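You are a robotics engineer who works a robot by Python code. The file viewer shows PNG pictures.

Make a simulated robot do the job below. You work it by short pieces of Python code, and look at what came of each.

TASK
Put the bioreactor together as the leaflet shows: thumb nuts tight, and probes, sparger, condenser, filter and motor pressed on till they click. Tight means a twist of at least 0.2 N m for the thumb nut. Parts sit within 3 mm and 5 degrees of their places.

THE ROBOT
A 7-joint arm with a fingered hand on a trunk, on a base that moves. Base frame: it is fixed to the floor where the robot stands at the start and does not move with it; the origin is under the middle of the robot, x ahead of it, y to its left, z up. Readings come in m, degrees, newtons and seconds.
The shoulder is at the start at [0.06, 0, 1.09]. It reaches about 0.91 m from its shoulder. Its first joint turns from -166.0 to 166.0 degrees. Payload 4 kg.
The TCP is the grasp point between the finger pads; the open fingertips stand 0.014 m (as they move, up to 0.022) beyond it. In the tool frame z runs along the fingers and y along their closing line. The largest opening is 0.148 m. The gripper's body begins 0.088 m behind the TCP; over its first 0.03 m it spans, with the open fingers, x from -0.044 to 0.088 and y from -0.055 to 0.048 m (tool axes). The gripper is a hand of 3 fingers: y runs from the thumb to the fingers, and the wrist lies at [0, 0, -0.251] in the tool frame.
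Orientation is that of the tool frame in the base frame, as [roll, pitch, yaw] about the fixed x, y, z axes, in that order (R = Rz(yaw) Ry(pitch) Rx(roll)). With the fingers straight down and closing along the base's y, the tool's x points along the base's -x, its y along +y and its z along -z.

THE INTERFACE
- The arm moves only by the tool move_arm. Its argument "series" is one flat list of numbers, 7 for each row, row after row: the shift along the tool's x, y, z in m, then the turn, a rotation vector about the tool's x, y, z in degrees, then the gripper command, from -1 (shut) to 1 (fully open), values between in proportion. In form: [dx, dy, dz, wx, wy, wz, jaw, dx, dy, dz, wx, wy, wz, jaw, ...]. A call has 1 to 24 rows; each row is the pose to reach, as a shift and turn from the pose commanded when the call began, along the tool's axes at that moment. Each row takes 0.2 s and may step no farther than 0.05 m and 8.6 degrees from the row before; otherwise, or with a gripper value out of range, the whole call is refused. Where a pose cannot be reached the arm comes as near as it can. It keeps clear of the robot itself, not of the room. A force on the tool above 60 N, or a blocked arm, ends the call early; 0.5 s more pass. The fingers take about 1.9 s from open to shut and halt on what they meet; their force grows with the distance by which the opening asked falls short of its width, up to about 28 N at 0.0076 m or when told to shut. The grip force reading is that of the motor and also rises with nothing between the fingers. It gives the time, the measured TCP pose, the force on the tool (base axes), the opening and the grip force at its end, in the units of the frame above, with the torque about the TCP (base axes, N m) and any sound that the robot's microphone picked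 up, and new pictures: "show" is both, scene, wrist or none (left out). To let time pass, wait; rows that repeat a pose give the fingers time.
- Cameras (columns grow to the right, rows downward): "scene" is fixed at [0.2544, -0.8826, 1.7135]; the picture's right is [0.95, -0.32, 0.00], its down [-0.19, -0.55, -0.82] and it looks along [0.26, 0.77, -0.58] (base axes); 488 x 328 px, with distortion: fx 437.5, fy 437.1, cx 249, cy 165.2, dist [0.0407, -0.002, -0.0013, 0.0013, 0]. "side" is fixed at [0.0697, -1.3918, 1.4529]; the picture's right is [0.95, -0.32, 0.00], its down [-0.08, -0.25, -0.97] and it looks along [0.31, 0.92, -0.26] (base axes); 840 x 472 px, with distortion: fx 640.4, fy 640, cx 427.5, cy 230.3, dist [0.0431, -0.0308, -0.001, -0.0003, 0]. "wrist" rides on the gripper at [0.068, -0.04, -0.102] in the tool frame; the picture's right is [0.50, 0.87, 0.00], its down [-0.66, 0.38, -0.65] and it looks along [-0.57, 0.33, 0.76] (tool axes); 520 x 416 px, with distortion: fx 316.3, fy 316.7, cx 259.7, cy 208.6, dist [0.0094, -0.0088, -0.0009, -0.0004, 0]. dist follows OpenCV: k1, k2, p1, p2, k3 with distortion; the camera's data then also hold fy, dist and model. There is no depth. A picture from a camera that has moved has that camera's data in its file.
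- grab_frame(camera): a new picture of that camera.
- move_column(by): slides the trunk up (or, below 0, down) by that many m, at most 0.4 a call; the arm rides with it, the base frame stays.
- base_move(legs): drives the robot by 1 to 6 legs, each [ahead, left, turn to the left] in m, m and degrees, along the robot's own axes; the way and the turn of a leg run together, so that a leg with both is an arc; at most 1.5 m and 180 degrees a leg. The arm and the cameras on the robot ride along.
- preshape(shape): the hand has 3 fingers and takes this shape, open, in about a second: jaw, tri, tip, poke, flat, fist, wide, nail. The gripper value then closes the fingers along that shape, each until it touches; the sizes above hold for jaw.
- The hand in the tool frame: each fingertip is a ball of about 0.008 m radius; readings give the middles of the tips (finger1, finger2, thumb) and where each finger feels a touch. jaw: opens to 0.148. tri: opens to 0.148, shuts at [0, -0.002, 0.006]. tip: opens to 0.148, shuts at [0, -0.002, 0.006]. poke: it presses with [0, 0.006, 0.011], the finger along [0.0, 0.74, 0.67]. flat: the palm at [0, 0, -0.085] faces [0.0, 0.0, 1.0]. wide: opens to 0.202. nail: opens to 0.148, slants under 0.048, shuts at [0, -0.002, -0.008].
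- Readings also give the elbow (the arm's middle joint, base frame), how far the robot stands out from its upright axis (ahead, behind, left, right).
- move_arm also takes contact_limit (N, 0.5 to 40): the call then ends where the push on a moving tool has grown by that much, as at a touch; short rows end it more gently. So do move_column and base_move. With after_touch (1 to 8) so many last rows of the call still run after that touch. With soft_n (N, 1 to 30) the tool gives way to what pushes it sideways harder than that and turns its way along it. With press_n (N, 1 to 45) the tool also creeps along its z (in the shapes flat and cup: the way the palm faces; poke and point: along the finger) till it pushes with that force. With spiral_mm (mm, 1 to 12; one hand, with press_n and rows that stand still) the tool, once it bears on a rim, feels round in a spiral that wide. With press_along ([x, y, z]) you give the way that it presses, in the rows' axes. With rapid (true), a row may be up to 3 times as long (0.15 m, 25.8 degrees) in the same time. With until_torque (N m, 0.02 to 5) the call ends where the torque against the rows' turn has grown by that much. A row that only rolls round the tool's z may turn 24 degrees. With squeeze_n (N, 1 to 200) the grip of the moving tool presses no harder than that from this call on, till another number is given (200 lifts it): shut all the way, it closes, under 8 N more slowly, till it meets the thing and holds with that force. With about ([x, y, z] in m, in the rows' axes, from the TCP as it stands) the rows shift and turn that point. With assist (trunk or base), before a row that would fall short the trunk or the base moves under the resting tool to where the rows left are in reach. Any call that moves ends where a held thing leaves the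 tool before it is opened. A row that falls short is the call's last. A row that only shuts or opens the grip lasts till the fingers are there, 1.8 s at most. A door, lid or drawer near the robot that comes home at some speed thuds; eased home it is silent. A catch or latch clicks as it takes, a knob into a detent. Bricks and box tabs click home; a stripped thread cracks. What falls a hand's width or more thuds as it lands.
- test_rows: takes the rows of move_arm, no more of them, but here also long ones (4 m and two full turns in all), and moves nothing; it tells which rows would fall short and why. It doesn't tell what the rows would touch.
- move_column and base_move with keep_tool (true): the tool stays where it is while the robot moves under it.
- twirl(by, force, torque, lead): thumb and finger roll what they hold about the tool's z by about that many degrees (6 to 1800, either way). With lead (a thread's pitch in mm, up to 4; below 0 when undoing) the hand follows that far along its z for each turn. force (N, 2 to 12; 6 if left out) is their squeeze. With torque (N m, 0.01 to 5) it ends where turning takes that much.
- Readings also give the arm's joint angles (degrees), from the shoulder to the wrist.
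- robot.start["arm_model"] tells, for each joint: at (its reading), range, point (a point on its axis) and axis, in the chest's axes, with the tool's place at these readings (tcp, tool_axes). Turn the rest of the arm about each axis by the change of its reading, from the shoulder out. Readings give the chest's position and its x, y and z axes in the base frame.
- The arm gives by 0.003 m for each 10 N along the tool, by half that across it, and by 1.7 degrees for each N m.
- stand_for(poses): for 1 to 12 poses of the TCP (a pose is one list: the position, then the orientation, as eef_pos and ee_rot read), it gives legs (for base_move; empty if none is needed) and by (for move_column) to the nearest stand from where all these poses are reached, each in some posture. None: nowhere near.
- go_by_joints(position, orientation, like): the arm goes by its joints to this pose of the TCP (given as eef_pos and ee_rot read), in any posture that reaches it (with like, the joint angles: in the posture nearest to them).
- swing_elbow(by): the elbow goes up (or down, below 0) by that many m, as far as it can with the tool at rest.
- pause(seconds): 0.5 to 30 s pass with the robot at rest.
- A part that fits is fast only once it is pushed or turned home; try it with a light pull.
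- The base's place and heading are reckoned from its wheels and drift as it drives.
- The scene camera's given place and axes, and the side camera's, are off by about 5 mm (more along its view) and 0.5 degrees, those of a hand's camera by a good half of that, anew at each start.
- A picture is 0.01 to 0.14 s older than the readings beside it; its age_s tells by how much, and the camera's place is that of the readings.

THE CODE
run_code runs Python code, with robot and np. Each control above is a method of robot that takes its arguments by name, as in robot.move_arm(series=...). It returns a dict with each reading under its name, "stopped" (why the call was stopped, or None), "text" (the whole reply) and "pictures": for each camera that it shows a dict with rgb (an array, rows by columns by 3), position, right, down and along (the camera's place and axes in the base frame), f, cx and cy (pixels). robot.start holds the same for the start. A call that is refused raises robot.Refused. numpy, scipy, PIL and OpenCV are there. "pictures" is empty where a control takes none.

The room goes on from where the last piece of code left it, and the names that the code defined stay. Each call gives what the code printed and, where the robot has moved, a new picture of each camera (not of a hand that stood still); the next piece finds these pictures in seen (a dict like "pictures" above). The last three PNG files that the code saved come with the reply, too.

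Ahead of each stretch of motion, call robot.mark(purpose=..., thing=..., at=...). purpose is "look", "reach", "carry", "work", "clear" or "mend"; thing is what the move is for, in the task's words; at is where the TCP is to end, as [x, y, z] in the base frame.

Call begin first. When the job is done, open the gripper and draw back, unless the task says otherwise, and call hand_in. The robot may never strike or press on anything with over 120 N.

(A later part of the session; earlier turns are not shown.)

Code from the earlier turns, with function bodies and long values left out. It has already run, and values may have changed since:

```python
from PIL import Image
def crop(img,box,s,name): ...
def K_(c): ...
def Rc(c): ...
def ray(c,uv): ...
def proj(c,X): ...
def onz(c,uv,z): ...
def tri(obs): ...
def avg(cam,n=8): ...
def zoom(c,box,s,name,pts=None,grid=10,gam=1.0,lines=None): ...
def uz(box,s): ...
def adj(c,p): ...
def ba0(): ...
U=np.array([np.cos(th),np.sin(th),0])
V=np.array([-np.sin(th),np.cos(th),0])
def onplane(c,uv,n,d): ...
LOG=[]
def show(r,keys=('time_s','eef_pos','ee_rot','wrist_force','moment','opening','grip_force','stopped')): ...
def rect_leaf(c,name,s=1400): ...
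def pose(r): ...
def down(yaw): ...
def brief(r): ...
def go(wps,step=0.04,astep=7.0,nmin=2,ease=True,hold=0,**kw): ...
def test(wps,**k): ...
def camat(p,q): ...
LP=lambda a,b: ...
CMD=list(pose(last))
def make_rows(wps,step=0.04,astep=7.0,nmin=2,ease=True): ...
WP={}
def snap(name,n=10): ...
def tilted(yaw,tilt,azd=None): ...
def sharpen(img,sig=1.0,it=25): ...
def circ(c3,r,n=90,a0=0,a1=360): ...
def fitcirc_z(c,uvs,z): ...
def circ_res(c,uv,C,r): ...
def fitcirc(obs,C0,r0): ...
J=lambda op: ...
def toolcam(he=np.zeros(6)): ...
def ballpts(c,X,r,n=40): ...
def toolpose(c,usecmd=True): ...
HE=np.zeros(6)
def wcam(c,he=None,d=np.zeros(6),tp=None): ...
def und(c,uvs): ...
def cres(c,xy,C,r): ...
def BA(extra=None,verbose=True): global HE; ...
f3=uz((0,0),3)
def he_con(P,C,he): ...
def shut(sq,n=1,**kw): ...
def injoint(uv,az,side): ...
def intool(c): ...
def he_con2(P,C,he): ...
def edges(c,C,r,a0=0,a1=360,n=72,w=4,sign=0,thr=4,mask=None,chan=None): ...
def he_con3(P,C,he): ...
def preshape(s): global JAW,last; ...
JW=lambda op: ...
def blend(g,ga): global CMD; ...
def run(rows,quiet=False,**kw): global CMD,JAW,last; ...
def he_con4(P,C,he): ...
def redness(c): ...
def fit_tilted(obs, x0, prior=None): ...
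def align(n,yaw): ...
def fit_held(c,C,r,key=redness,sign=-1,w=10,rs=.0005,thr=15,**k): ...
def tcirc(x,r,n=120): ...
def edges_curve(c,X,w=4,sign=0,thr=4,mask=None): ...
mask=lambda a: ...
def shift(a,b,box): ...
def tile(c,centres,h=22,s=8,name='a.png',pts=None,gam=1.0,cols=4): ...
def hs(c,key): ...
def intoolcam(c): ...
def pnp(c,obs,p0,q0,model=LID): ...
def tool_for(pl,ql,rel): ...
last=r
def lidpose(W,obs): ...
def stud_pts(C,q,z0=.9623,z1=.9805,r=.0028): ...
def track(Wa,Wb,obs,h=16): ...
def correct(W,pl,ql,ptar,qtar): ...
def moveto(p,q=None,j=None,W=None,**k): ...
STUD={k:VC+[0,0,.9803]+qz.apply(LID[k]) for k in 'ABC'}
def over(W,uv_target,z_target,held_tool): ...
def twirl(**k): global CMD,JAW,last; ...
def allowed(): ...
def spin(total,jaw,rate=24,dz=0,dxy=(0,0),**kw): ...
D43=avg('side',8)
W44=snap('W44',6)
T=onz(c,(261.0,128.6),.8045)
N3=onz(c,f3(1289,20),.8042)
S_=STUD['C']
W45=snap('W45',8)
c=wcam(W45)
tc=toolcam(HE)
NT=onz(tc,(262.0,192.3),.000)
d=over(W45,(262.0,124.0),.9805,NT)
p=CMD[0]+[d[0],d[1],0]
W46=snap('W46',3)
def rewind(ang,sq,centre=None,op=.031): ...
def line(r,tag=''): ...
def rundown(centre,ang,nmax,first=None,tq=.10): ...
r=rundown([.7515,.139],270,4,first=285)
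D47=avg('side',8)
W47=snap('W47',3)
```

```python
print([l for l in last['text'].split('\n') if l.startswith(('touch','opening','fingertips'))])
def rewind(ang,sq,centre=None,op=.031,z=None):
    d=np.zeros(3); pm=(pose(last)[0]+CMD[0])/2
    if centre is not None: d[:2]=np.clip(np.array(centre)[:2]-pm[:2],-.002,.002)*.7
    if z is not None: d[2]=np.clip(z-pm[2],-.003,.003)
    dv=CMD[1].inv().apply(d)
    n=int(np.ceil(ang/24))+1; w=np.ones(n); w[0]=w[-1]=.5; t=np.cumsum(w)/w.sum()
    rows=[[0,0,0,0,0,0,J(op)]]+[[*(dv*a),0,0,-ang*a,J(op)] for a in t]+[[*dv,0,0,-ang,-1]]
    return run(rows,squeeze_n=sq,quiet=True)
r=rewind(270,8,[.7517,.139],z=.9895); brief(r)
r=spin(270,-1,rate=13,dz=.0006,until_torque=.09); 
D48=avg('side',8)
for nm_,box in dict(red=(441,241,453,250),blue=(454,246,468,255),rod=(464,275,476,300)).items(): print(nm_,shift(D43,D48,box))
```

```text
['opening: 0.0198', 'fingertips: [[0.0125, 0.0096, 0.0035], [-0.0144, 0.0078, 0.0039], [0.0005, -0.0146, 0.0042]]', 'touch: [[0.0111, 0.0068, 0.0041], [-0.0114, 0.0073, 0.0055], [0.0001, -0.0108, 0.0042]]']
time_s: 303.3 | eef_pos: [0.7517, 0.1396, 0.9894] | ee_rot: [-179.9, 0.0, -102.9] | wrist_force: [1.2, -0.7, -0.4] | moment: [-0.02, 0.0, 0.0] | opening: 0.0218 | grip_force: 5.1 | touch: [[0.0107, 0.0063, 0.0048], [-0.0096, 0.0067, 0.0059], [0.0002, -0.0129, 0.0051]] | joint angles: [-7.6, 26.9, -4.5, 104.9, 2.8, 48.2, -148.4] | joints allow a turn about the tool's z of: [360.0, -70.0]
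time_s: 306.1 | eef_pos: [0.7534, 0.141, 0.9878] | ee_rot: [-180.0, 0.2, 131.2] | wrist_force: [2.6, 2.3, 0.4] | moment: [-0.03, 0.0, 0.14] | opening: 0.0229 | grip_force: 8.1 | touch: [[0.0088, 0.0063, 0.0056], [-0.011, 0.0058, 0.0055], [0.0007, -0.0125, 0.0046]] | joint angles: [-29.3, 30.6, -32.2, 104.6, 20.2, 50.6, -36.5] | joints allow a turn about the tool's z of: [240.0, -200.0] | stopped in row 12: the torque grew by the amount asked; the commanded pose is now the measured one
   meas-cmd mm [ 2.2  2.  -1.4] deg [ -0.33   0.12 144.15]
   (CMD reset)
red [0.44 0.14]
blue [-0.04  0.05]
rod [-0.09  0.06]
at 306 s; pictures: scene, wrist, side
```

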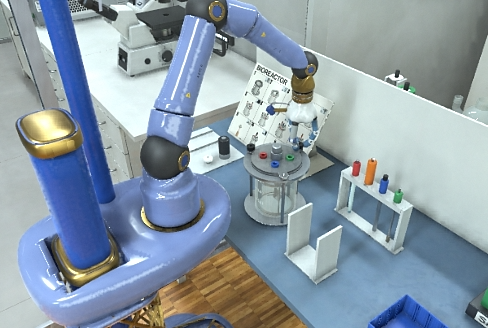

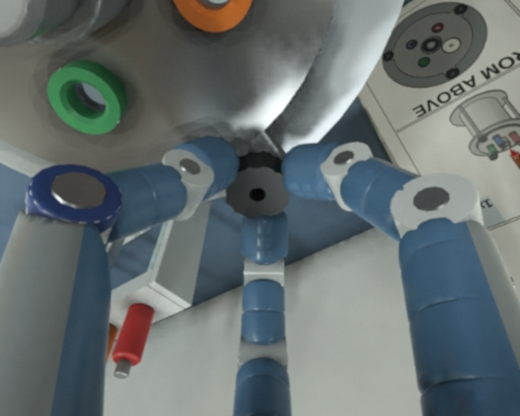

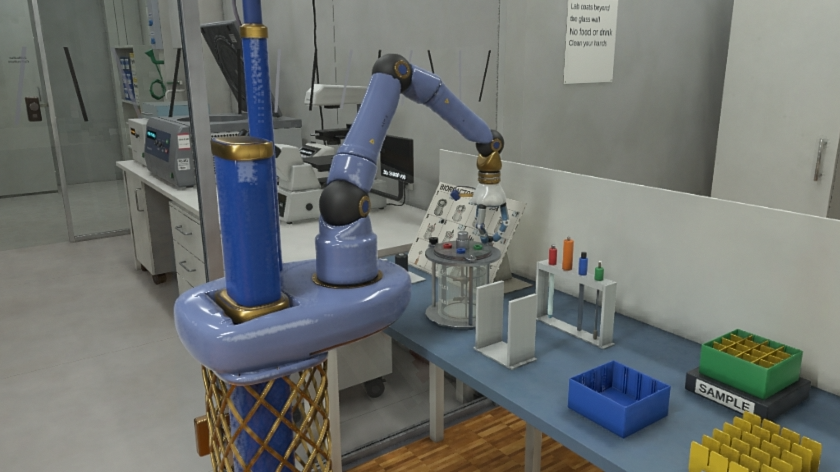

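```python
import inspect
s=avg('side',6); sc=avg('scene',6); w=avg('wrist',6)
Image.fromarray(s['rgb']).resize((1680,944),Image.BICUBIC).save('a.png')
Image.fromarray(sc['rgb']).resize((1464,984),Image.BICUBIC).save('b.png')
Image.fromarray(w['rgb']).resize((1040,832),Image.BICUBIC).save('c.png')
print(list(WP.keys()))
```

```text
['W2', 'W3', 'W0', 'W1', 'W4', 'W5', 'W6', 'W7', 'W8', 'W9', 'W10', 'W11', 'W12', 'W13', 'W14', 'W15', 'W16', 'W17', 'W18', 'W19', 'W20', 'W21', 'W22', 'W23', 'W24', 'W25', 'W26', 'W27', 'W28', 'W29', 'W30', 'W31', 'W32', 'W33', 'W34', 'W35', 'W36', 'W37', 'W38', 'W39', 'W40', 'W41', 'W42', 'W44', 'W45', 'W46', 'W47']
at 306 s; pictures: a.png, b.png, c.png
```

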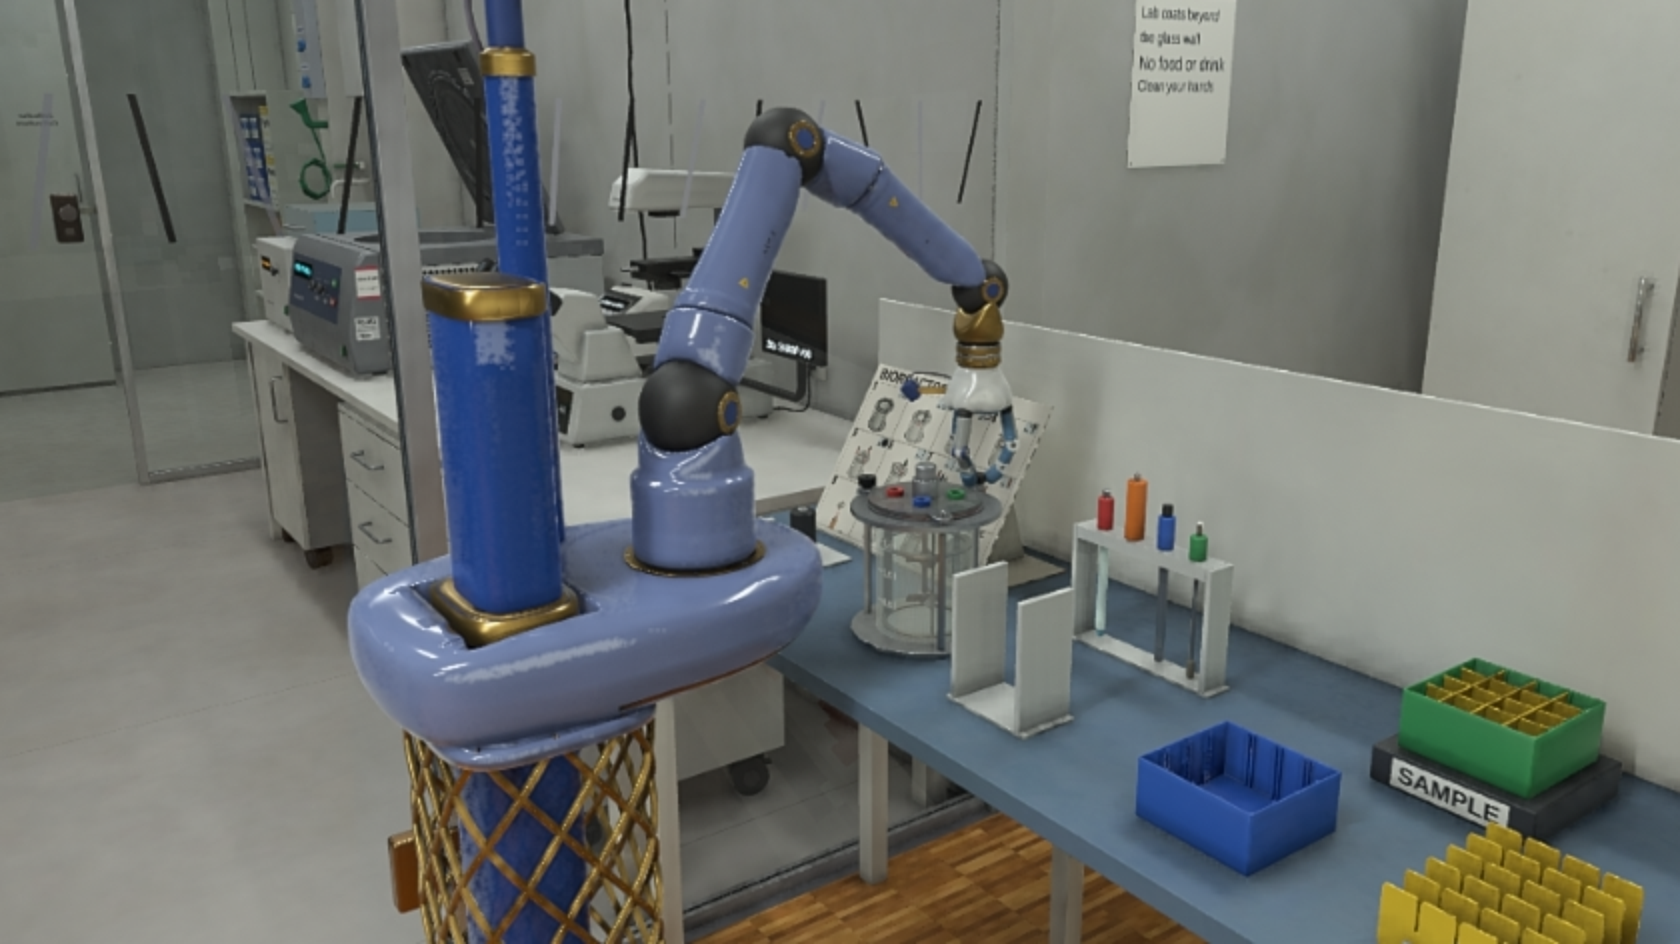

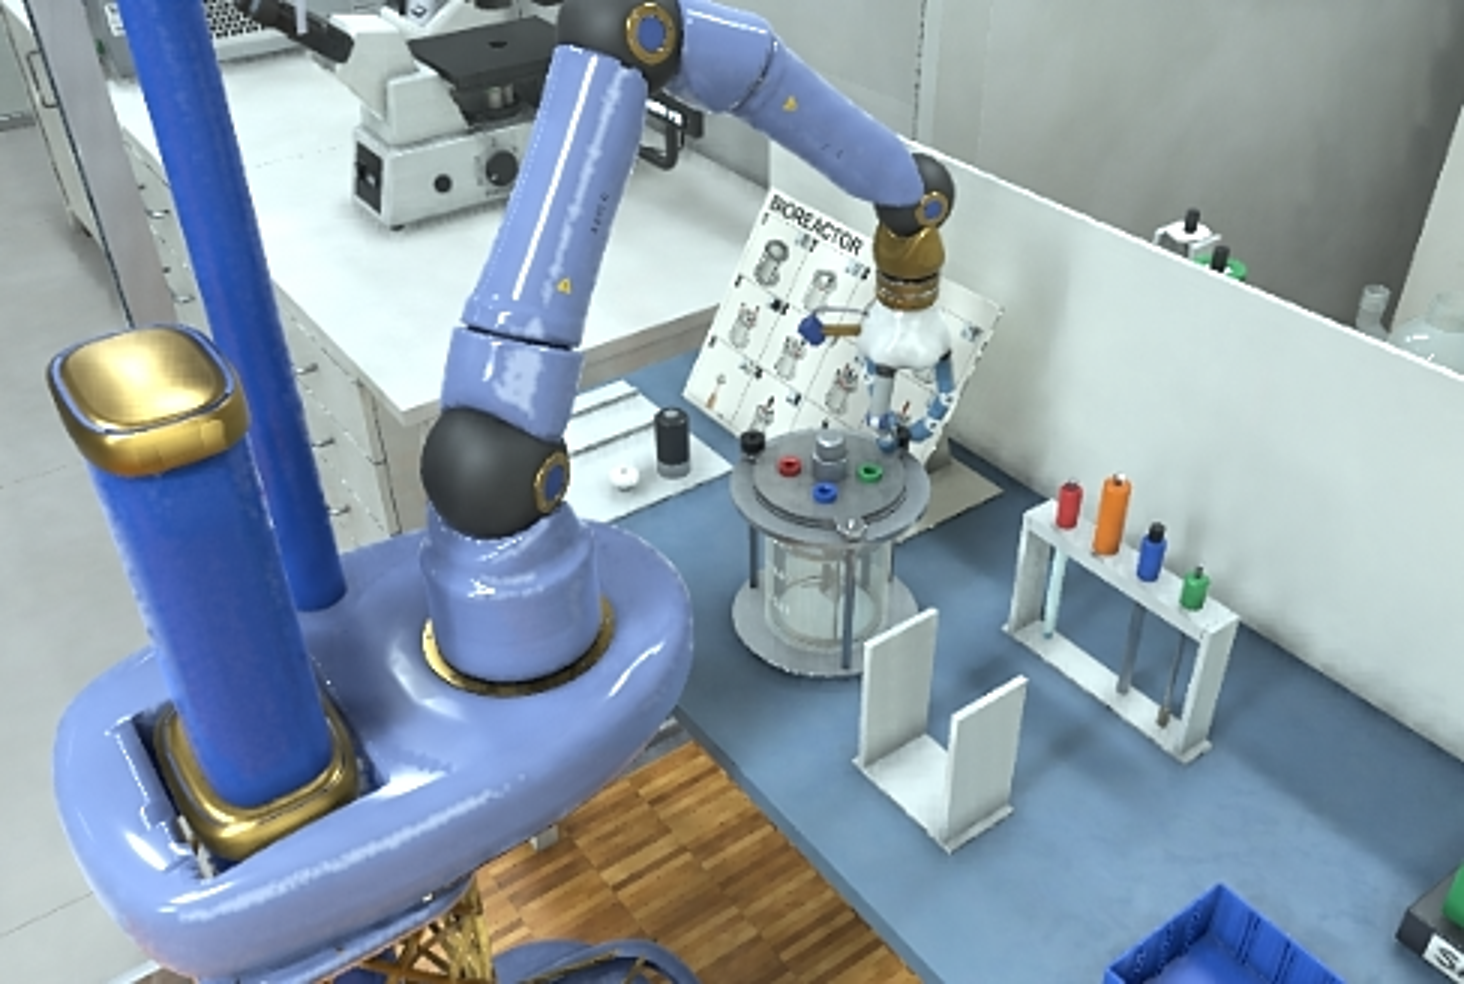

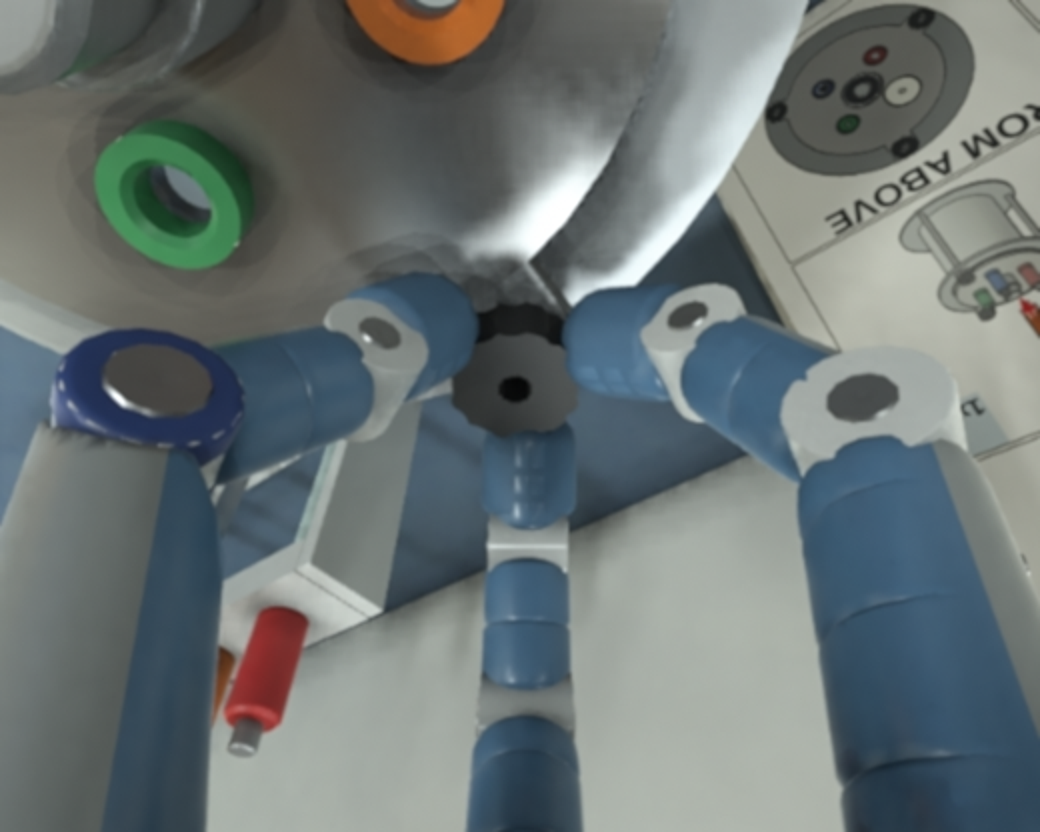

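```python
import re
for t in LOG[-48:]:
    d=dict(l.split(': ',1) for l in t.split('\n') if ': ' in l)
    print(d.get('time_s'),d.get('eef_pos'),d.get('ee_rot'),d.get('opening'),d.get('joint angles'),d.get('wrist_force'),d.get('moment'))
print(CMD[0],CMD[1].as_euler('xyz',degrees=True))
```

```text
115.5 [0.6681, 0.1138, 0.9766] [-180.0, 0.0, 119.9] 0.1543 [-2.0, 16.8, 3.3, 124.3, -1.5, 38.9, -6.5] [0.2, -0.3, 0.7] [-0.03, -0.01, 0.0]
116.6 [0.6679, 0.1151, 1.0357] [179.9, 0.0, 119.9] 0.1543 [-1.8, 10.0, 3.6, 120.5, -0.8, 49.4, -7.0] [0.3, -0.7, 0.5] [0.02, 0.02, -0.01]
119.9 [0.6725, -0.1429, 1.0447] [-179.9, 0.1, 154.7] 0.0723 [25.3, 9.3, -11.9, 119.9, 2.3, 51.0, -86.3] [0.7, -0.1, -0.2] [-0.01, 0.0, 0.0]
121.4 [0.6716, -0.1396, 0.9728] [-179.9, 0.0, 155.2] 0.0532 [26.4, 17.1, -10.8, 125.0, 4.8, 38.3, -88.8] [-0.3, -0.3, -0.8] [0.0, 0.03, -0.02]
123.1 [0.671, -0.1415, 0.9728] [-179.9, 0.0, 155.2] 0.0338 [26.3, 17.2, -10.7, 125.1, 4.9, 38.2, -88.7] [-0.1, 1.8, -0.2] [0.03, 0.0, -0.05]
124.3 [0.6719, -0.1411, 0.9866] [-179.9, -0.1, 155.2] 0.0334 [26.1, 15.1, -11.0, 124.2, 4.1, 41.1, -88.1] [0.4, 0.5, -12.7] [0.02, -0.02, 0.02]
128.1 [0.6712, -0.1255, 1.1809] [-179.9, -0.1, 155.2] 0.0334 [23.4, -0.3, -10.3, 105.5, -0.2, 74.8, -81.9] [1.2, -0.8, -12.1] [0.07, 0.0, -0.02]
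133.1 [0.6671, 0.1151, 1.0253] [179.6, 0.2, 154.3] 0.033 [3.7, 10.7, 9.7, 122.0, -2.3, 46.9, -39.9] [-0.7, -0.6, -11.9] [0.03, 0.0, 0.04]
135.0 [0.6664, 0.1131, 1.0151] [180.0, 0.9, 152.3] 0.0331 [3.0, 11.7, 9.3, 122.7, -3.4, 45.4, -36.9] [-0.5, -0.8, -11.7] [0.01, 0.05, 0.01]
137.8 [0.6656, 0.1143, 0.998] [-179.8, 0.1, 152.3] 0.0334 [2.9, 14.0, 9.2, 123.3, -3.5, 42.9, -36.8] [0.3, -0.7, -10.5] [0.01, 0.0, 0.05]
138.9 [0.6673, 0.1158, 0.998] [-179.8, 0.2, 152.3] 0.0337 [2.8, 14.1, 9.2, 123.4, -3.6, 42.6, -36.6] [1.8, -1.6, 0.5] [-0.01, 0.02, 0.0]
141.6 [0.6675, 0.116, 0.9983] [-179.8, 0.2, 152.3] 0.0496 [2.8, 14.1, 9.2, 123.3, -3.6, 42.8, -36.7] [-0.5, -0.6, 0.6] [-0.02, 0.01, 0.01]
142.8 [0.6575, 0.1258, 1.0674] [179.9, 0.0, 155.4] 0.0547 [2.7, 6.4, 10.6, 118.7, -1.4, 54.9, -39.8] [0.6, 0.2, -0.1] [0.02, 0.03, -0.02]
145.6 [0.4519, 0.3961, 0.8471] [179.8, 0.1, 145.4] 0.0441 [-45.7, 43.2, 13.7, 110.4, -20.1, 28.6, 35.2] [0.8, 0.6, -0.3] [0.02, -0.01, 0.01]
146.8 [0.4522, 0.3994, 0.8057] [179.8, 0.2, 145.0] 0.0395 [-47.9, 49.2, 11.2, 108.3, -21.3, 24.3, 36.8] [-0.2, 0.3, -0.5] [0.0, -0.01, 0.02]
148.2 [0.4521, 0.3994, 0.8056] [179.7, 0.2, 145.0] 0.0214 [-47.9, 49.2, 11.2, 108.3, -21.3, 24.3, 36.8] [-0.3, -0.2, -0.1] [-0.02, 0.02, -0.04]
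149.2 [0.4514, 0.3991, 0.8365] [179.7, 0.2, 145.0] 0.0202 [-46.7, 44.9, 12.8, 109.4, -20.1, 27.6, 35.8] [0.2, -0.4, -0.1] [0.02, -0.03, -0.02]
152.0 [0.6092, 0.1779, 1.0363] [-180.0, -0.3, 150.0] 0.0195 [-5.8, 7.3, 13.5, 124.5, -2.0, 48.5, -22.5] [-0.2, -0.8, -0.4] [0.0, 0.0, 0.01]
153.1 [0.607, 0.1798, 1.0047] [-180.0, -0.3, 150.0] 0.0194 [-6.6, 10.8, 13.4, 126.5, -3.4, 43.2, -20.7] [0.1, 0.0, -0.7] [0.0, -0.02, 0.01]
155.2 [0.6089, 0.1798, 0.9948] [-180.0, -0.3, 150.0] 0.0201 [-6.8, 12.0, 13.3, 127.1, -3.9, 41.3, -20.2] [0.4, -2.0, 0.1] [0.0, 0.05, 0.02]
156.5 [0.6082, 0.1794, 0.9934] [-180.0, -0.3, 150.0] 0.0206 [-6.8, 12.2, 13.2, 127.4, -4.0, 40.9, -20.2] [1.5, -1.7, 1.9] [-0.01, 0.03, 0.02]
158.6 [0.6084, 0.179, 0.9932] [-179.9, -0.3, -10.1] 0.0197 [-29.1, 11.9, -11.0, 127.8, 3.4, 40.3, 132.8] [2.9, -2.4, 0.6] [-0.01, -0.04, 0.03]
159.0 [0.6087, 0.1792, 0.9929] [-180.0, -0.3, -10.1] 0.0197 [-29.1, 12.0, -11.0, 127.7, 3.3, 40.3, 132.7] [1.8, -3.6, 2.6] [-0.06, -0.04, 0.0]
227.3 [0.608, 0.1791, 0.99] [-179.6, -0.3, -10.1] 0.0278 [-29.8, 12.2, -11.9, 128.2, 4.0, 39.3, 132.1] [0.1, -0.6, 0.2] [0.03, 0.01, -0.02]
230.7 [0.6084, 0.1783, 0.9883] [-179.7, -0.2, -50.3] 0.0295 [17.5, 15.5, 40.5, 128.0, -15.7, 40.9, -168.9] [0.9, 0.3, -0.4] [0.01, -0.03, 0.0]
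231.6 [0.6067, 0.1807, 0.9879] [-179.4, 0.1, -50.3] 0.0206 [17.8, 15.3, 40.7, 128.4, -15.3, 40.2, -169.3] [-0.2, 0.4, -0.4] [0.01, -0.01, -0.01]
236.4 [0.6068, 0.1777, 0.9877] [180.0, -0.5, -0.2] 0.0208 [-28.9, 12.4, -10.7, 128.4, 3.3, 39.2, 123.0] [-4.5, 0.7, 0.3] [-0.01, 0.02, 0.07]
239.9 [0.6057, 0.1793, 0.988] [-179.4, 0.3, -100.0] 0.0214 [-86.0, 50.0, -87.5, 128.6, 58.2, 64.2, 172.5] [-3.0, 0.8, 0.6] [-0.01, 0.04, 0.15]
241.7 [0.6072, 0.1765, 0.9891] [-179.5, -0.2, -35.7] 0.0214 [-83.5, 36.3, -78.8, 128.7, 46.6, 53.1, 117.9] [-0.8, -4.6, -0.6] [-0.05, -0.01, -0.07]
243.2 [0.6071, 0.1767, 0.9889] [-179.5, -0.2, -35.6] 0.0347 [-83.5, 36.3, -78.7, 128.8, 46.6, 53.0, 117.9] [0.4, -0.1, 0.8] [0.01, 0.01, -0.02]
247.8 [0.4233, 0.4615, 0.8591] [-179.9, -0.2, 129.9] 0.041 [-80.2, 50.0, -25.1, 96.4, 30.1, 40.5, 16.6] [-0.3, -0.7, 0.5] [0.01, 0.01, -0.02]
249.2 [0.4254, 0.4605, 0.8037] [-179.8, -0.1, 129.9] 0.0391 [-77.5, 56.4, -21.5, 94.7, 32.0, 35.2, 15.1] [-0.1, -0.2, -0.6] [0.0, -0.02, 0.01]
250.7 [0.4253, 0.4605, 0.8035] [-179.8, -0.1, 129.9] 0.0201 [-77.5, 56.4, -21.5, 94.8, 32.1, 35.2, 15.0] [-0.5, 0.5, 0.2] [0.02, 0.0, -0.02]
255.0 [0.752, 0.1408, 1.0388] [-180.0, -0.2, -88.1] 0.0202 [-21.3, 24.1, -21.6, 101.3, 10.1, 56.6, -169.2] [0.6, -0.1, 0.1] [-0.02, -0.01, 0.0]
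256.1 [0.7524, 0.1394, 1.004] [-179.9, 0.1, -87.7] 0.0201 [-16.0, 26.4, -15.2, 103.8, 8.8, 50.8, -168.6] [0.0, -0.1, 0.3] [0.02, -0.06, -0.01]
258.4 [0.7522, 0.1386, 0.9925] [-179.8, 0.2, -87.6] 0.02 [-12.4, 26.9, -10.6, 104.6, 6.5, 48.9, -166.8] [-1.1, 0.3, -1.3] [-0.01, -0.01, 0.03]
259.1 [0.7524, 0.1385, 0.992] [-179.8, 0.2, -87.6] 0.02 [-12.3, 27.0, -10.6, 104.5, 6.6, 48.8, -166.9] [-2.7, 0.8, 1.7] [0.01, 0.01, -0.02]
262.4 [0.751, 0.1387, 0.9918] [-179.9, -0.1, -28.2] 0.0199 [-51.2, 46.8, -67.4, 104.7, 48.9, 63.6, 100.8] [-3.2, 0.4, 2.1] [0.0, 0.02, 0.02]
267.6 [0.7535, 0.1395, 0.9902] [180.0, -0.1, -103.0] 0.022 [-6.4, 27.0, -3.0, 104.3, 1.7, 48.8, -147.6] [0.0, -0.7, -0.6] [0.01, -0.02, 0.02]
270.9 [0.7534, 0.14, 0.9897] [-180.0, -0.1, -13.0] 0.0212 [-49.6, 44.8, -64.1, 104.4, 46.1, 61.6, 87.7] [-1.2, 1.1, 0.1] [-0.02, 0.01, -0.02]
276.1 [0.7507, 0.1371, 0.9888] [-179.7, 0.1, -102.9] 0.0217 [-6.7, 26.8, -3.5, 105.0, 2.1, 48.1, -148.0] [-0.2, -0.5, 0.0] [0.02, 0.01, -0.02]
279.6 [0.7505, 0.1371, 0.9889] [180.0, -0.3, -13.0] 0.0191 [-50.0, 45.0, -64.6, 105.0, 46.5, 61.3, 87.2] [0.0, -1.5, 1.3] [0.02, 0.01, 0.0]
285.1 [0.7521, 0.1383, 0.9891] [-179.8, 0.2, -102.9] 0.0208 [-6.2, 27.0, -2.9, 104.8, 1.9, 48.1, -147.8] [-0.8, 0.7, 0.1] [0.02, 0.01, 0.01]
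288.8 [0.7516, 0.1381, 0.9894] [180.0, 0.1, -13.2] 0.018 [-49.8, 45.0, -64.5, 104.6, 46.4, 61.7, 87.6] [-1.1, -2.9, 0.0] [-0.01, 0.03, 0.02]
294.5 [0.752, 0.1392, 0.9871] [-179.9, 0.2, -102.9] 0.019 [-6.8, 27.3, -3.4, 104.6, 2.2, 48.1, -147.8] [1.1, 0.8, -0.5] [0.02, 0.0, 0.01]
298.0 [0.7535, 0.1405, 0.9868] [-180.0, 0.1, -12.9] 0.0198 [-49.6, 45.1, -63.8, 104.6, 46.4, 61.3, 87.6] [-1.9, -2.9, 0.2] [-0.01, 0.0, 0.02]
303.3 [0.7517, 0.1396, 0.9894] [-179.9, 0.0, -102.9] 0.0218 [-7.6, 26.9, -4.5, 104.9, 2.8, 48.2, -148.4] [1.2, -0.7, -0.4] [-0.02, 0.0, 0.0]
306.1 [0.7534, 0.141, 0.9878] [-180.0, 0.2, 131.2] 0.0229 [-29.3, 30.6, -32.2, 104.6, 20.2, 50.6, -36.5] [2.6, 2.3, 0.4] [-0.03, 0.0, 0.14]
[0.7534 0.141  0.9878] [-180.     0.2  131.2]
at 306 s; pictures: none, as the robot has not moved
```

```python
print('U,V',U,V)
for t in LOG[-48:]:
    d=dict(l.split(': ',1) for l in t.split('\n') if ': ' in l)
    if d.get('time_s') in ('145.6','146.8','247.8','249.2','298.0','303.3'):
        e=np.array(eval(d['elbow'])); print(d['time_s'],e,'u,v',e[:2]@U[:2],e[:2]@V[:2])
N3=np.array([0.3968,0.5448,0.8042]); print(N3[:2]@U[:2],N3[:2]@V[:2])
wps=[([.7534,.141,1.04],None,J(.036)),([.66,.22,1.07],down(136),None),([.46,.44,.97],down(146),J(.042)),([.399,.540,.86],down(150),J(.042))]
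test(wps,step=.046)
```

```text
U,V [0.9537 0.3007 0.    ] [-0.3007  0.9537  0.    ]
145.6 [0.4387 0.2113 1.3642] u,v 0.4819347617285 0.06960075745057571
146.8 [0.4411 0.2326 1.3368] u,v 0.4906287159397368 0.08919323458270272
247.8 [0.3086 0.2547 1.3357] u,v 0.3709068181346412 0.1501138976285547
249.2 [0.3189 0.276  1.3011] u,v 0.38713513625678897 0.16733079894459796
298.0 [0.4564 0.1947 1.3687] u,v 0.4938238354849727 0.048446563416929565
303.3 [0.4992 0.0527 1.4277] u,v 0.49194269744739005 -0.09985145180810158
0.5422594056268244 0.4002649335243384
20 every row is in reach
fingertips at the last pose, as now bent (base frame): [[0.391, 0.554, 0.856], [0.415, 0.54, 0.856], [0.388, 0.523, 0.856]]
at 306 s; pictures: scene, wrist, side
```

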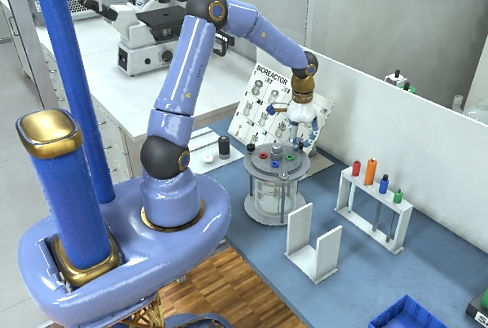

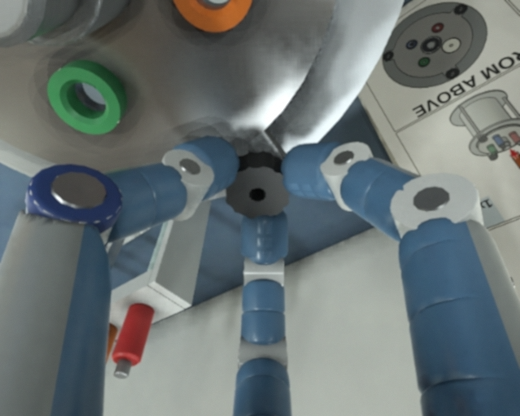

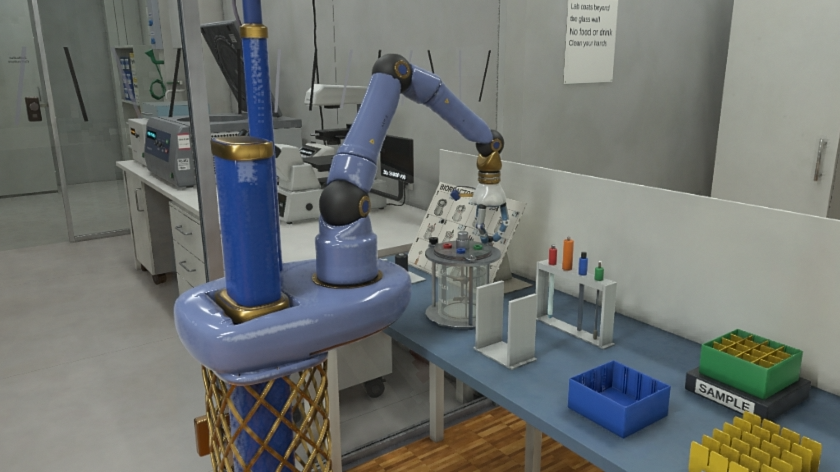

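```python
robot.mark(purpose='clear',thing='second thumb nut',at=[.7534,.141,1.04])
r=run([[0,0,0,0,0,0,J(.036)]],quiet=True); line(r)
robot.mark(purpose='reach',thing='third thumb nut',at=[.3968,.5448,.8048])
wps=[([.7534,.141,1.04],None,J(.038)),([.66,.22,1.07],down(136),None),([.46,.44,.97],down(146),J(.042)),([.399,.540,.858],down(150),J(.042))]
r=go(wps,step=.046)
W48=snap('W48'); c=wcam(W48)
zoom(W48,(140,60,380,300),4,'a.png',pts=proj(c,circ(N3,.0128,24)))
```

```text
307.3 [0.7511, 0.1396, 0.9887] yaw 131.0 F [-0.2, 1.2, 0.3] M [-0.01, 0.02, 0.0] grip 0.0 j [-29 -32 -36] None
time_s: 311.4 | eef_pos: [0.3979, 0.5393, 0.8587] | ee_rot: [-179.9, 0.2, 149.9] | wrist_force: [0.2, 0.2, 0.2] | moment: [0.01, 0.0, 0.02] | opening: 0.0421 | grip_force: 0.0 | joint angles: [-74.6, 57.6, -14.0, 75.1, 15.5, 49.4, 13.7] | joints allow a turn about the tool's z of: [180.0, -220.0]
   meas-cmd mm [-1.1 -0.7  0.7] deg [-0.19 -0.12 -0.1 ]
at 311 s; pictures: scene, wrist, side, a.png
```

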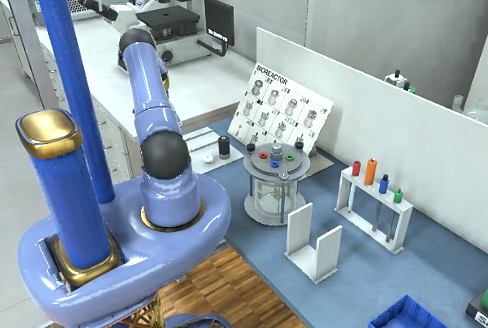

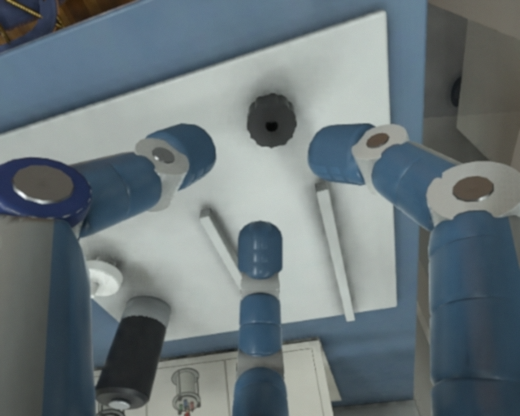

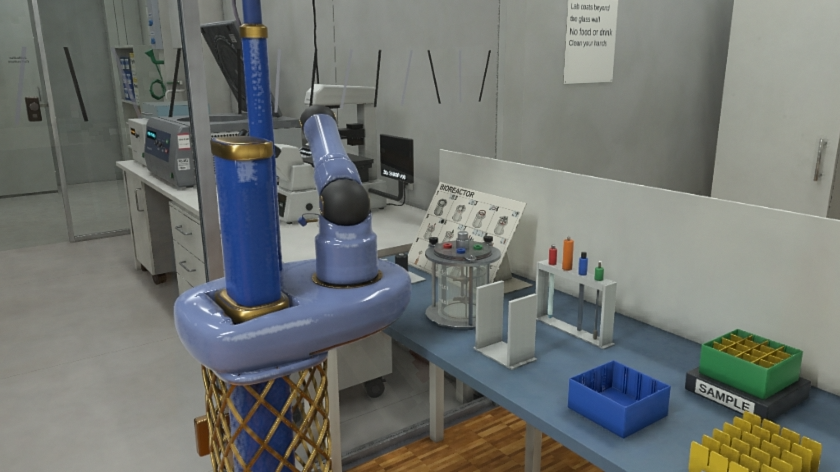

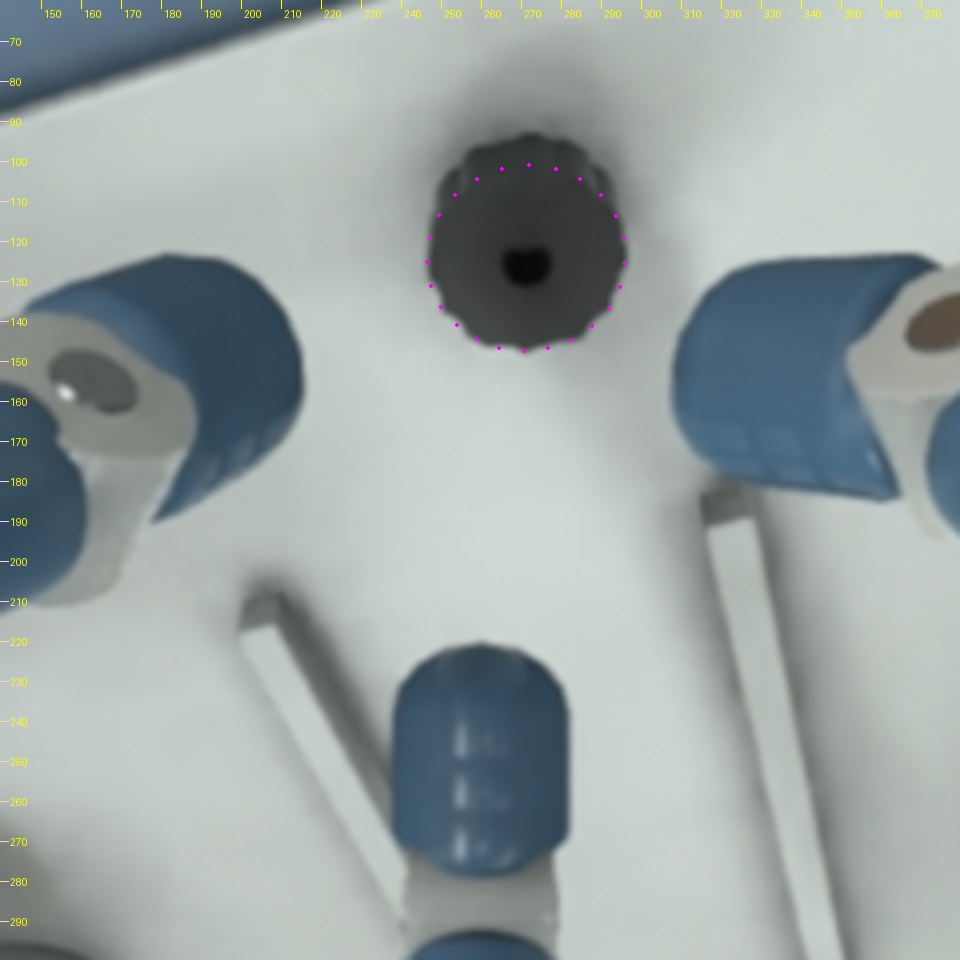

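```python
print('NT',NT)
d=over(W48,(271.2,125.6),.8042,np.array([NT[0],NT[1],0]))
p=CMD[0].copy(); p[:2]+=d[:2]; p[2]=.8048-(toolpose(W48)[0][2]-CMD[0][2])
r=go([(np.r_[p[:2],.83],None,None),(p,None,J(.039))],step=.02)
r=shut(8); print(r['fingertips'],r['touch'])
```

```text
NT [-0.0002  0.0004 -0.    ]
target [0.397  0.5448 0.8042] held [0.3983 0.5401 0.8584] d mm [-1.4  4.7]
time_s: 312.4 | eef_pos: [0.3949, 0.5445, 0.8033] | ee_rot: [-180.0, 0.1, 149.9] | wrist_force: [-0.1, -0.1, -0.2] | moment: [0.02, -0.02, 0.01] | opening: 0.0395 | grip_force: 0.1 | joint angles: [-73.8, 64.5, -12.6, 71.6, 15.9, 45.7, 14.0] | joints allow a turn about the tool's z of: [180.0, -220.0]
   meas-cmd mm [-2.   0.2 -1.6] deg [ 0.01 -0.05 -0.07]
time_s: 313.7 | eef_pos: [0.3948, 0.5447, 0.8035] | ee_rot: [-180.0, 0.1, 149.9] | wrist_force: [-0.6, 0.9, -0.5] | mean force: [-0.19, -0.12, 0.21] | moment: [-0.01, -0.02, 0.0] | opening: 0.0217 | grip_force: 8.2 | touch: [[0.0114, 0.0071, 0.0049], [-0.0109, 0.0066, 0.0068], [-0.001, -0.0107, 0.0058]] | joint angles: [-73.8, 64.5, -12.6, 71.7, 15.9, 45.6, 14.0] | joints allow a turn about the tool's z of: [180.0, -220.0]
   meas-cmd mm [-1.6  0.4 -1. ] deg [ 0.   -0.03 -0.05]
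[[0.0163, 0.0095, 0.0051], [-0.0157, 0.009, 0.0055], [-0.0004, -0.0166, 0.0045]] [[0.0114, 0.0071, 0.0049], [-0.0109, 0.0066, 0.0068], [-0.001, -0.0107, 0.0058]]
at 314 s; pictures: scene, wrist, side
```

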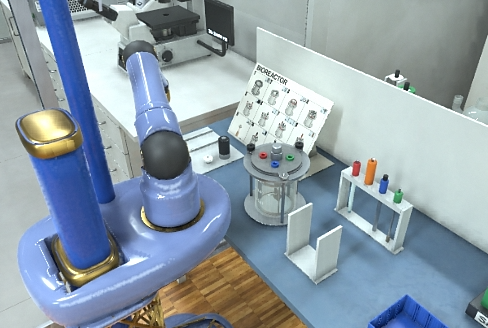

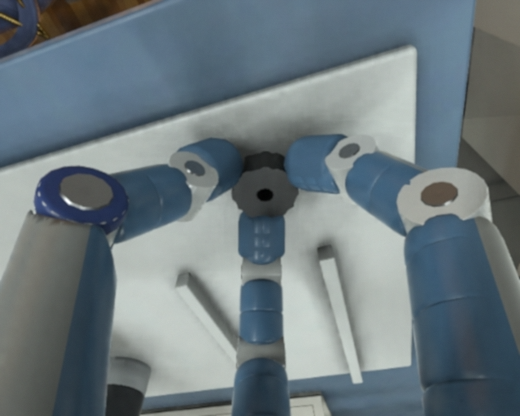

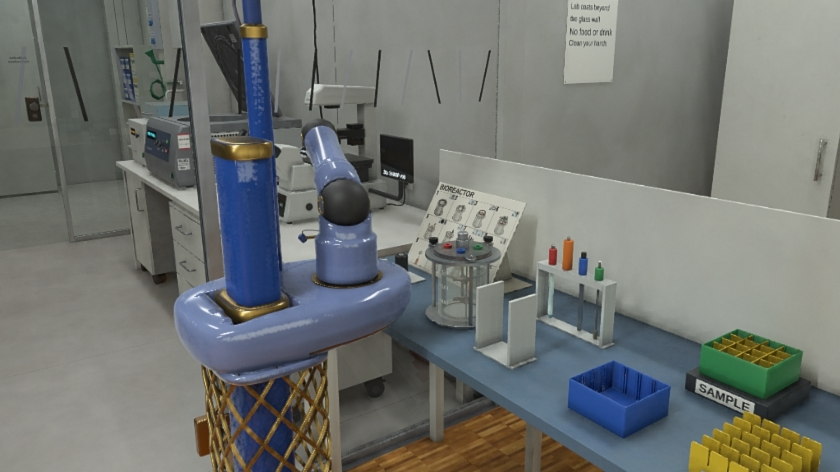

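```python
SA=np.array([.6553,.0262,.9803])
robot.mark(purpose='carry',thing='third thumb nut',at=[.6553,.0262,.993])
wps=[([.396,.543,.86],None,None),([.47,.36,1.02],down(180),None),([.60,.11,1.07],down(222),None),([.6553,.0262,1.035],down(240),None)]
r=go(wps,step=.046)
W49=snap('W49'); c=wcam(W49)
zoom(W49,(180,70,340,230),6,'a.png',pts=np.vstack([proj(c,circ(SA,.003,12)),proj(toolcam(HE),circ(NT,.0128,24))]))
```

```text
time_s: 318.2 | eef_pos: [0.6551, 0.0264, 1.032] | ee_rot: [179.6, 0.0, -120.0] | wrist_force: [-0.1, 0.2, -1.0] | moment: [-0.01, -0.03, 0.02] | opening: 0.0205 | grip_force: 8.3 | touch: [[0.0115, 0.007, 0.0055], [-0.0106, 0.0063, 0.0064], [-0.0012, -0.0114, 0.0055]] | joint angles: [-26.7, 6.7, -37.4, 127.2, 5.8, 48.0, -147.5] | joints allow a turn about the tool's z of: [360.0, -20.0]
   meas-cmd mm [-0.2  0.2 -3. ] deg [0.2  0.35 0.  ]
at 318 s; pictures: scene, wrist, side, a.png
```

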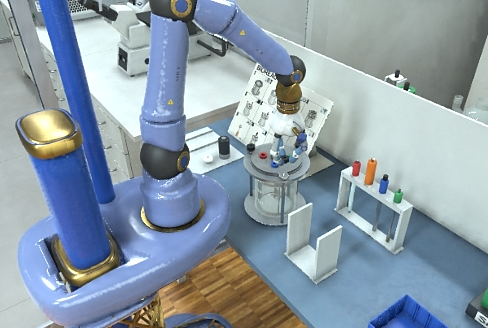

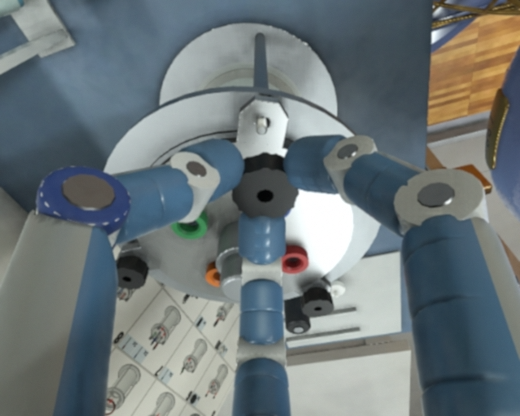

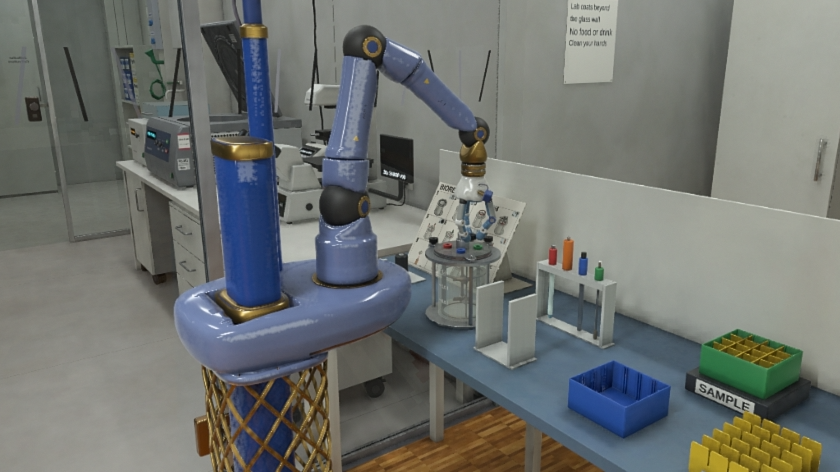

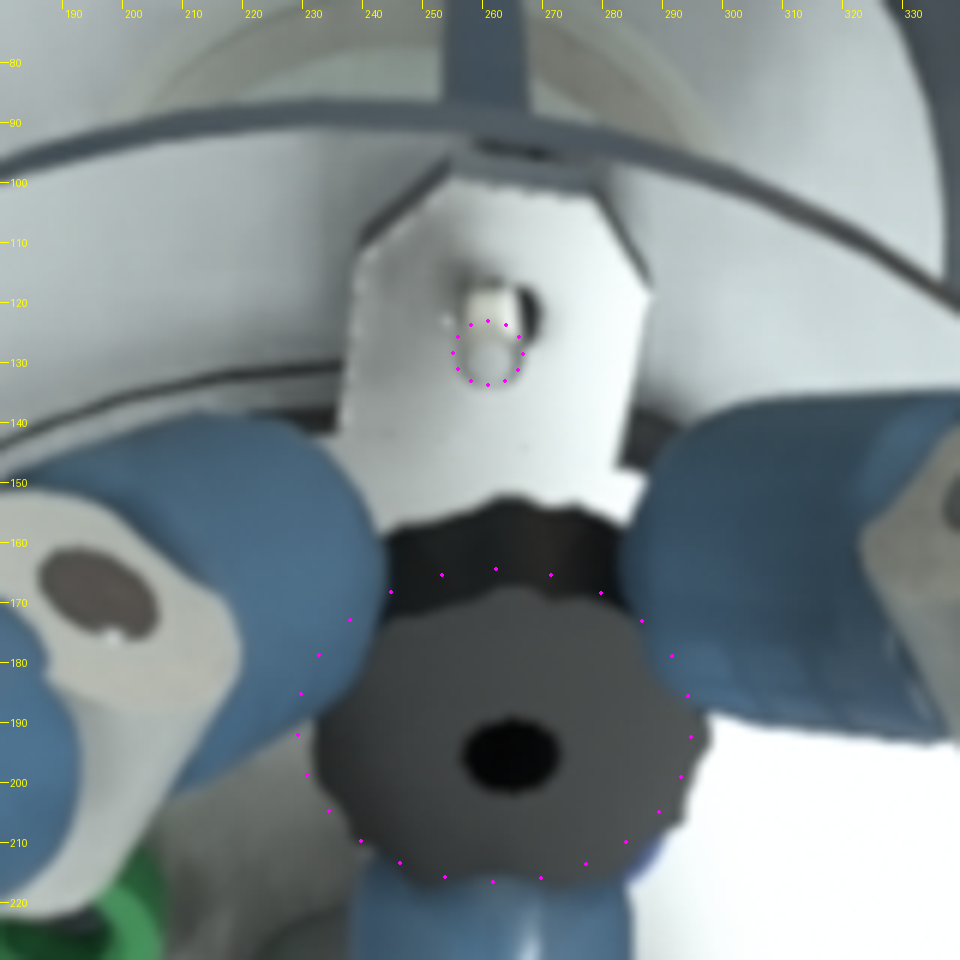

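```python
NT3=onz(toolcam(HE),(264.7,195.3),-.001); print(NT3)
d=over(W49,(261.2,129.2),.9803,NT3)
p=CMD[0].copy(); p[:2]+=d[:2]
r=go([(np.r_[p[:2],1.004],down(240),None)],step=.02)
r=go([(np.r_[p[:2],.988],down(240),None)],step=.004,contact_limit=2.5)
```

```text
[-0.0003  0.0016 -0.001 ]
target [0.6552 0.0266 0.9803] held [0.6541 0.0276 1.0335] d mm [ 1.1 -1. ]
time_s: 319.1 | eef_pos: [0.6583, 0.0257, 1.0063] | ee_rot: [-179.8, 0.1, -119.9] | wrist_force: [1.1, -0.1, 0.7] | moment: [-0.01, 0.01, -0.01] | opening: 0.0205 | grip_force: 7.9 | touch: [[0.0113, 0.0073, 0.0051], [-0.0113, 0.0069, 0.0063], [-0.0006, -0.0109, 0.006]] | joint angles: [-29.3, 10.9, -41.0, 129.2, 10.5, 42.9, -152.0] | joints allow a turn about the tool's z of: [360.0, -20.0]
   meas-cmd mm [2.1 0.3 2.3] deg [-0.01 -0.22  0.1 ]
time_s: 320.7 | eef_pos: [0.6569, 0.025, 0.9915] | ee_rot: [-179.8, 0.1, -119.9] | wrist_force: [0.3, -0.1, 1.2] | moment: [-0.04, -0.02, -0.04] | opening: 0.021 | grip_force: 7.9 | touch: [[0.0094, 0.0082, 0.0047], [-0.0116, 0.0077, 0.006], [-0.0011, -0.0102, 0.006]] | joint angles: [-27.8, 12.8, -39.8, 130.3, 12.7, 40.4, -154.1] | joints allow a turn about the tool's z of: [360.0, -20.0] | stopped in row 5: the force on the tool changed by as much as was asked; the commanded pose now lies on the row's line, as far along as the tool got
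   meas-cmd mm [ 0.7 -0.4  3.5] deg [-0.01 -0.22  0.1 ]
   (CMD reset)
at 321 s; pictures: scene, wrist, side
```

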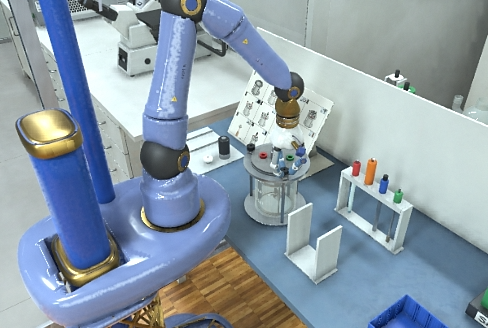

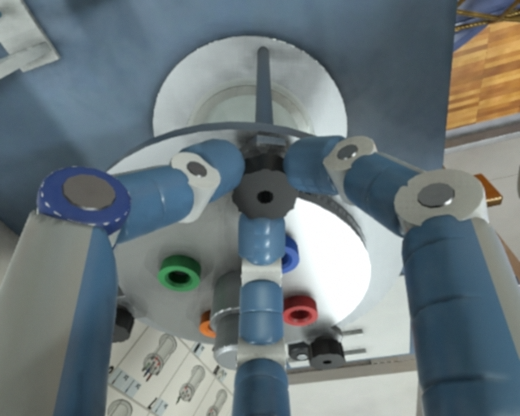

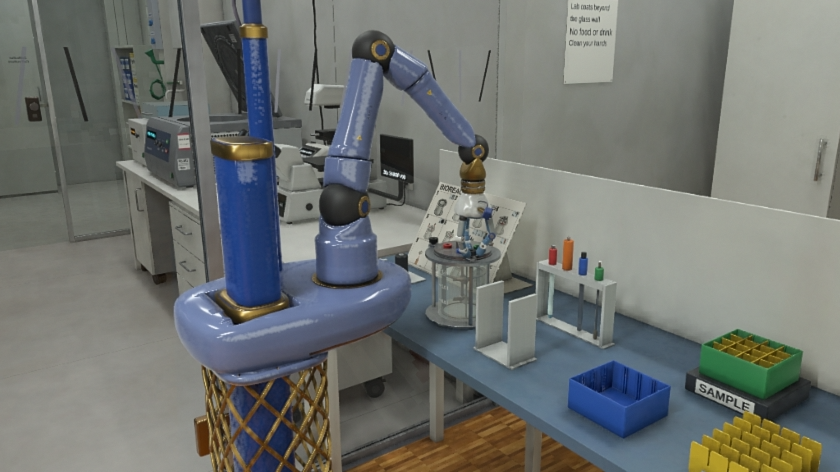

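```python
robot.mark(purpose='work',thing='third thumb nut',at=[.6553,.0262,.989])
r=spin(270,-1,rate=20,press_n=2.5,about=[-.0002,.001,0]); 
W50=snap('W50'); zoom(W50,(180,110,340,270),5,'a.png')
```

```text
time_s: 324.1 | eef_pos: [0.6567, 0.0264, 0.9912] | ee_rot: [-179.6, 0.0, -30.2] | wrist_force: [-0.5, 1.7, 2.8] | moment: [0.02, 0.03, 0.04] | opening: 0.0211 | grip_force: 7.6 | touch: [[0.0092, 0.0077, 0.0054], [-0.0114, 0.0057, 0.0067], [-0.0017, -0.0118, 0.006]] | joint angles: [-59.7, 43.9, -86.4, 130.3, 53.4, 60.0, 78.1] | joints allow a turn about the tool's z of: [110.0, -290.0]
   meas-cmd mm [-0.2  1.4 -0.3] deg [ 0.36  0.02 -0.3 ]
   (CMD reset)
at 324 s; pictures: scene, wrist, side, a.png
```

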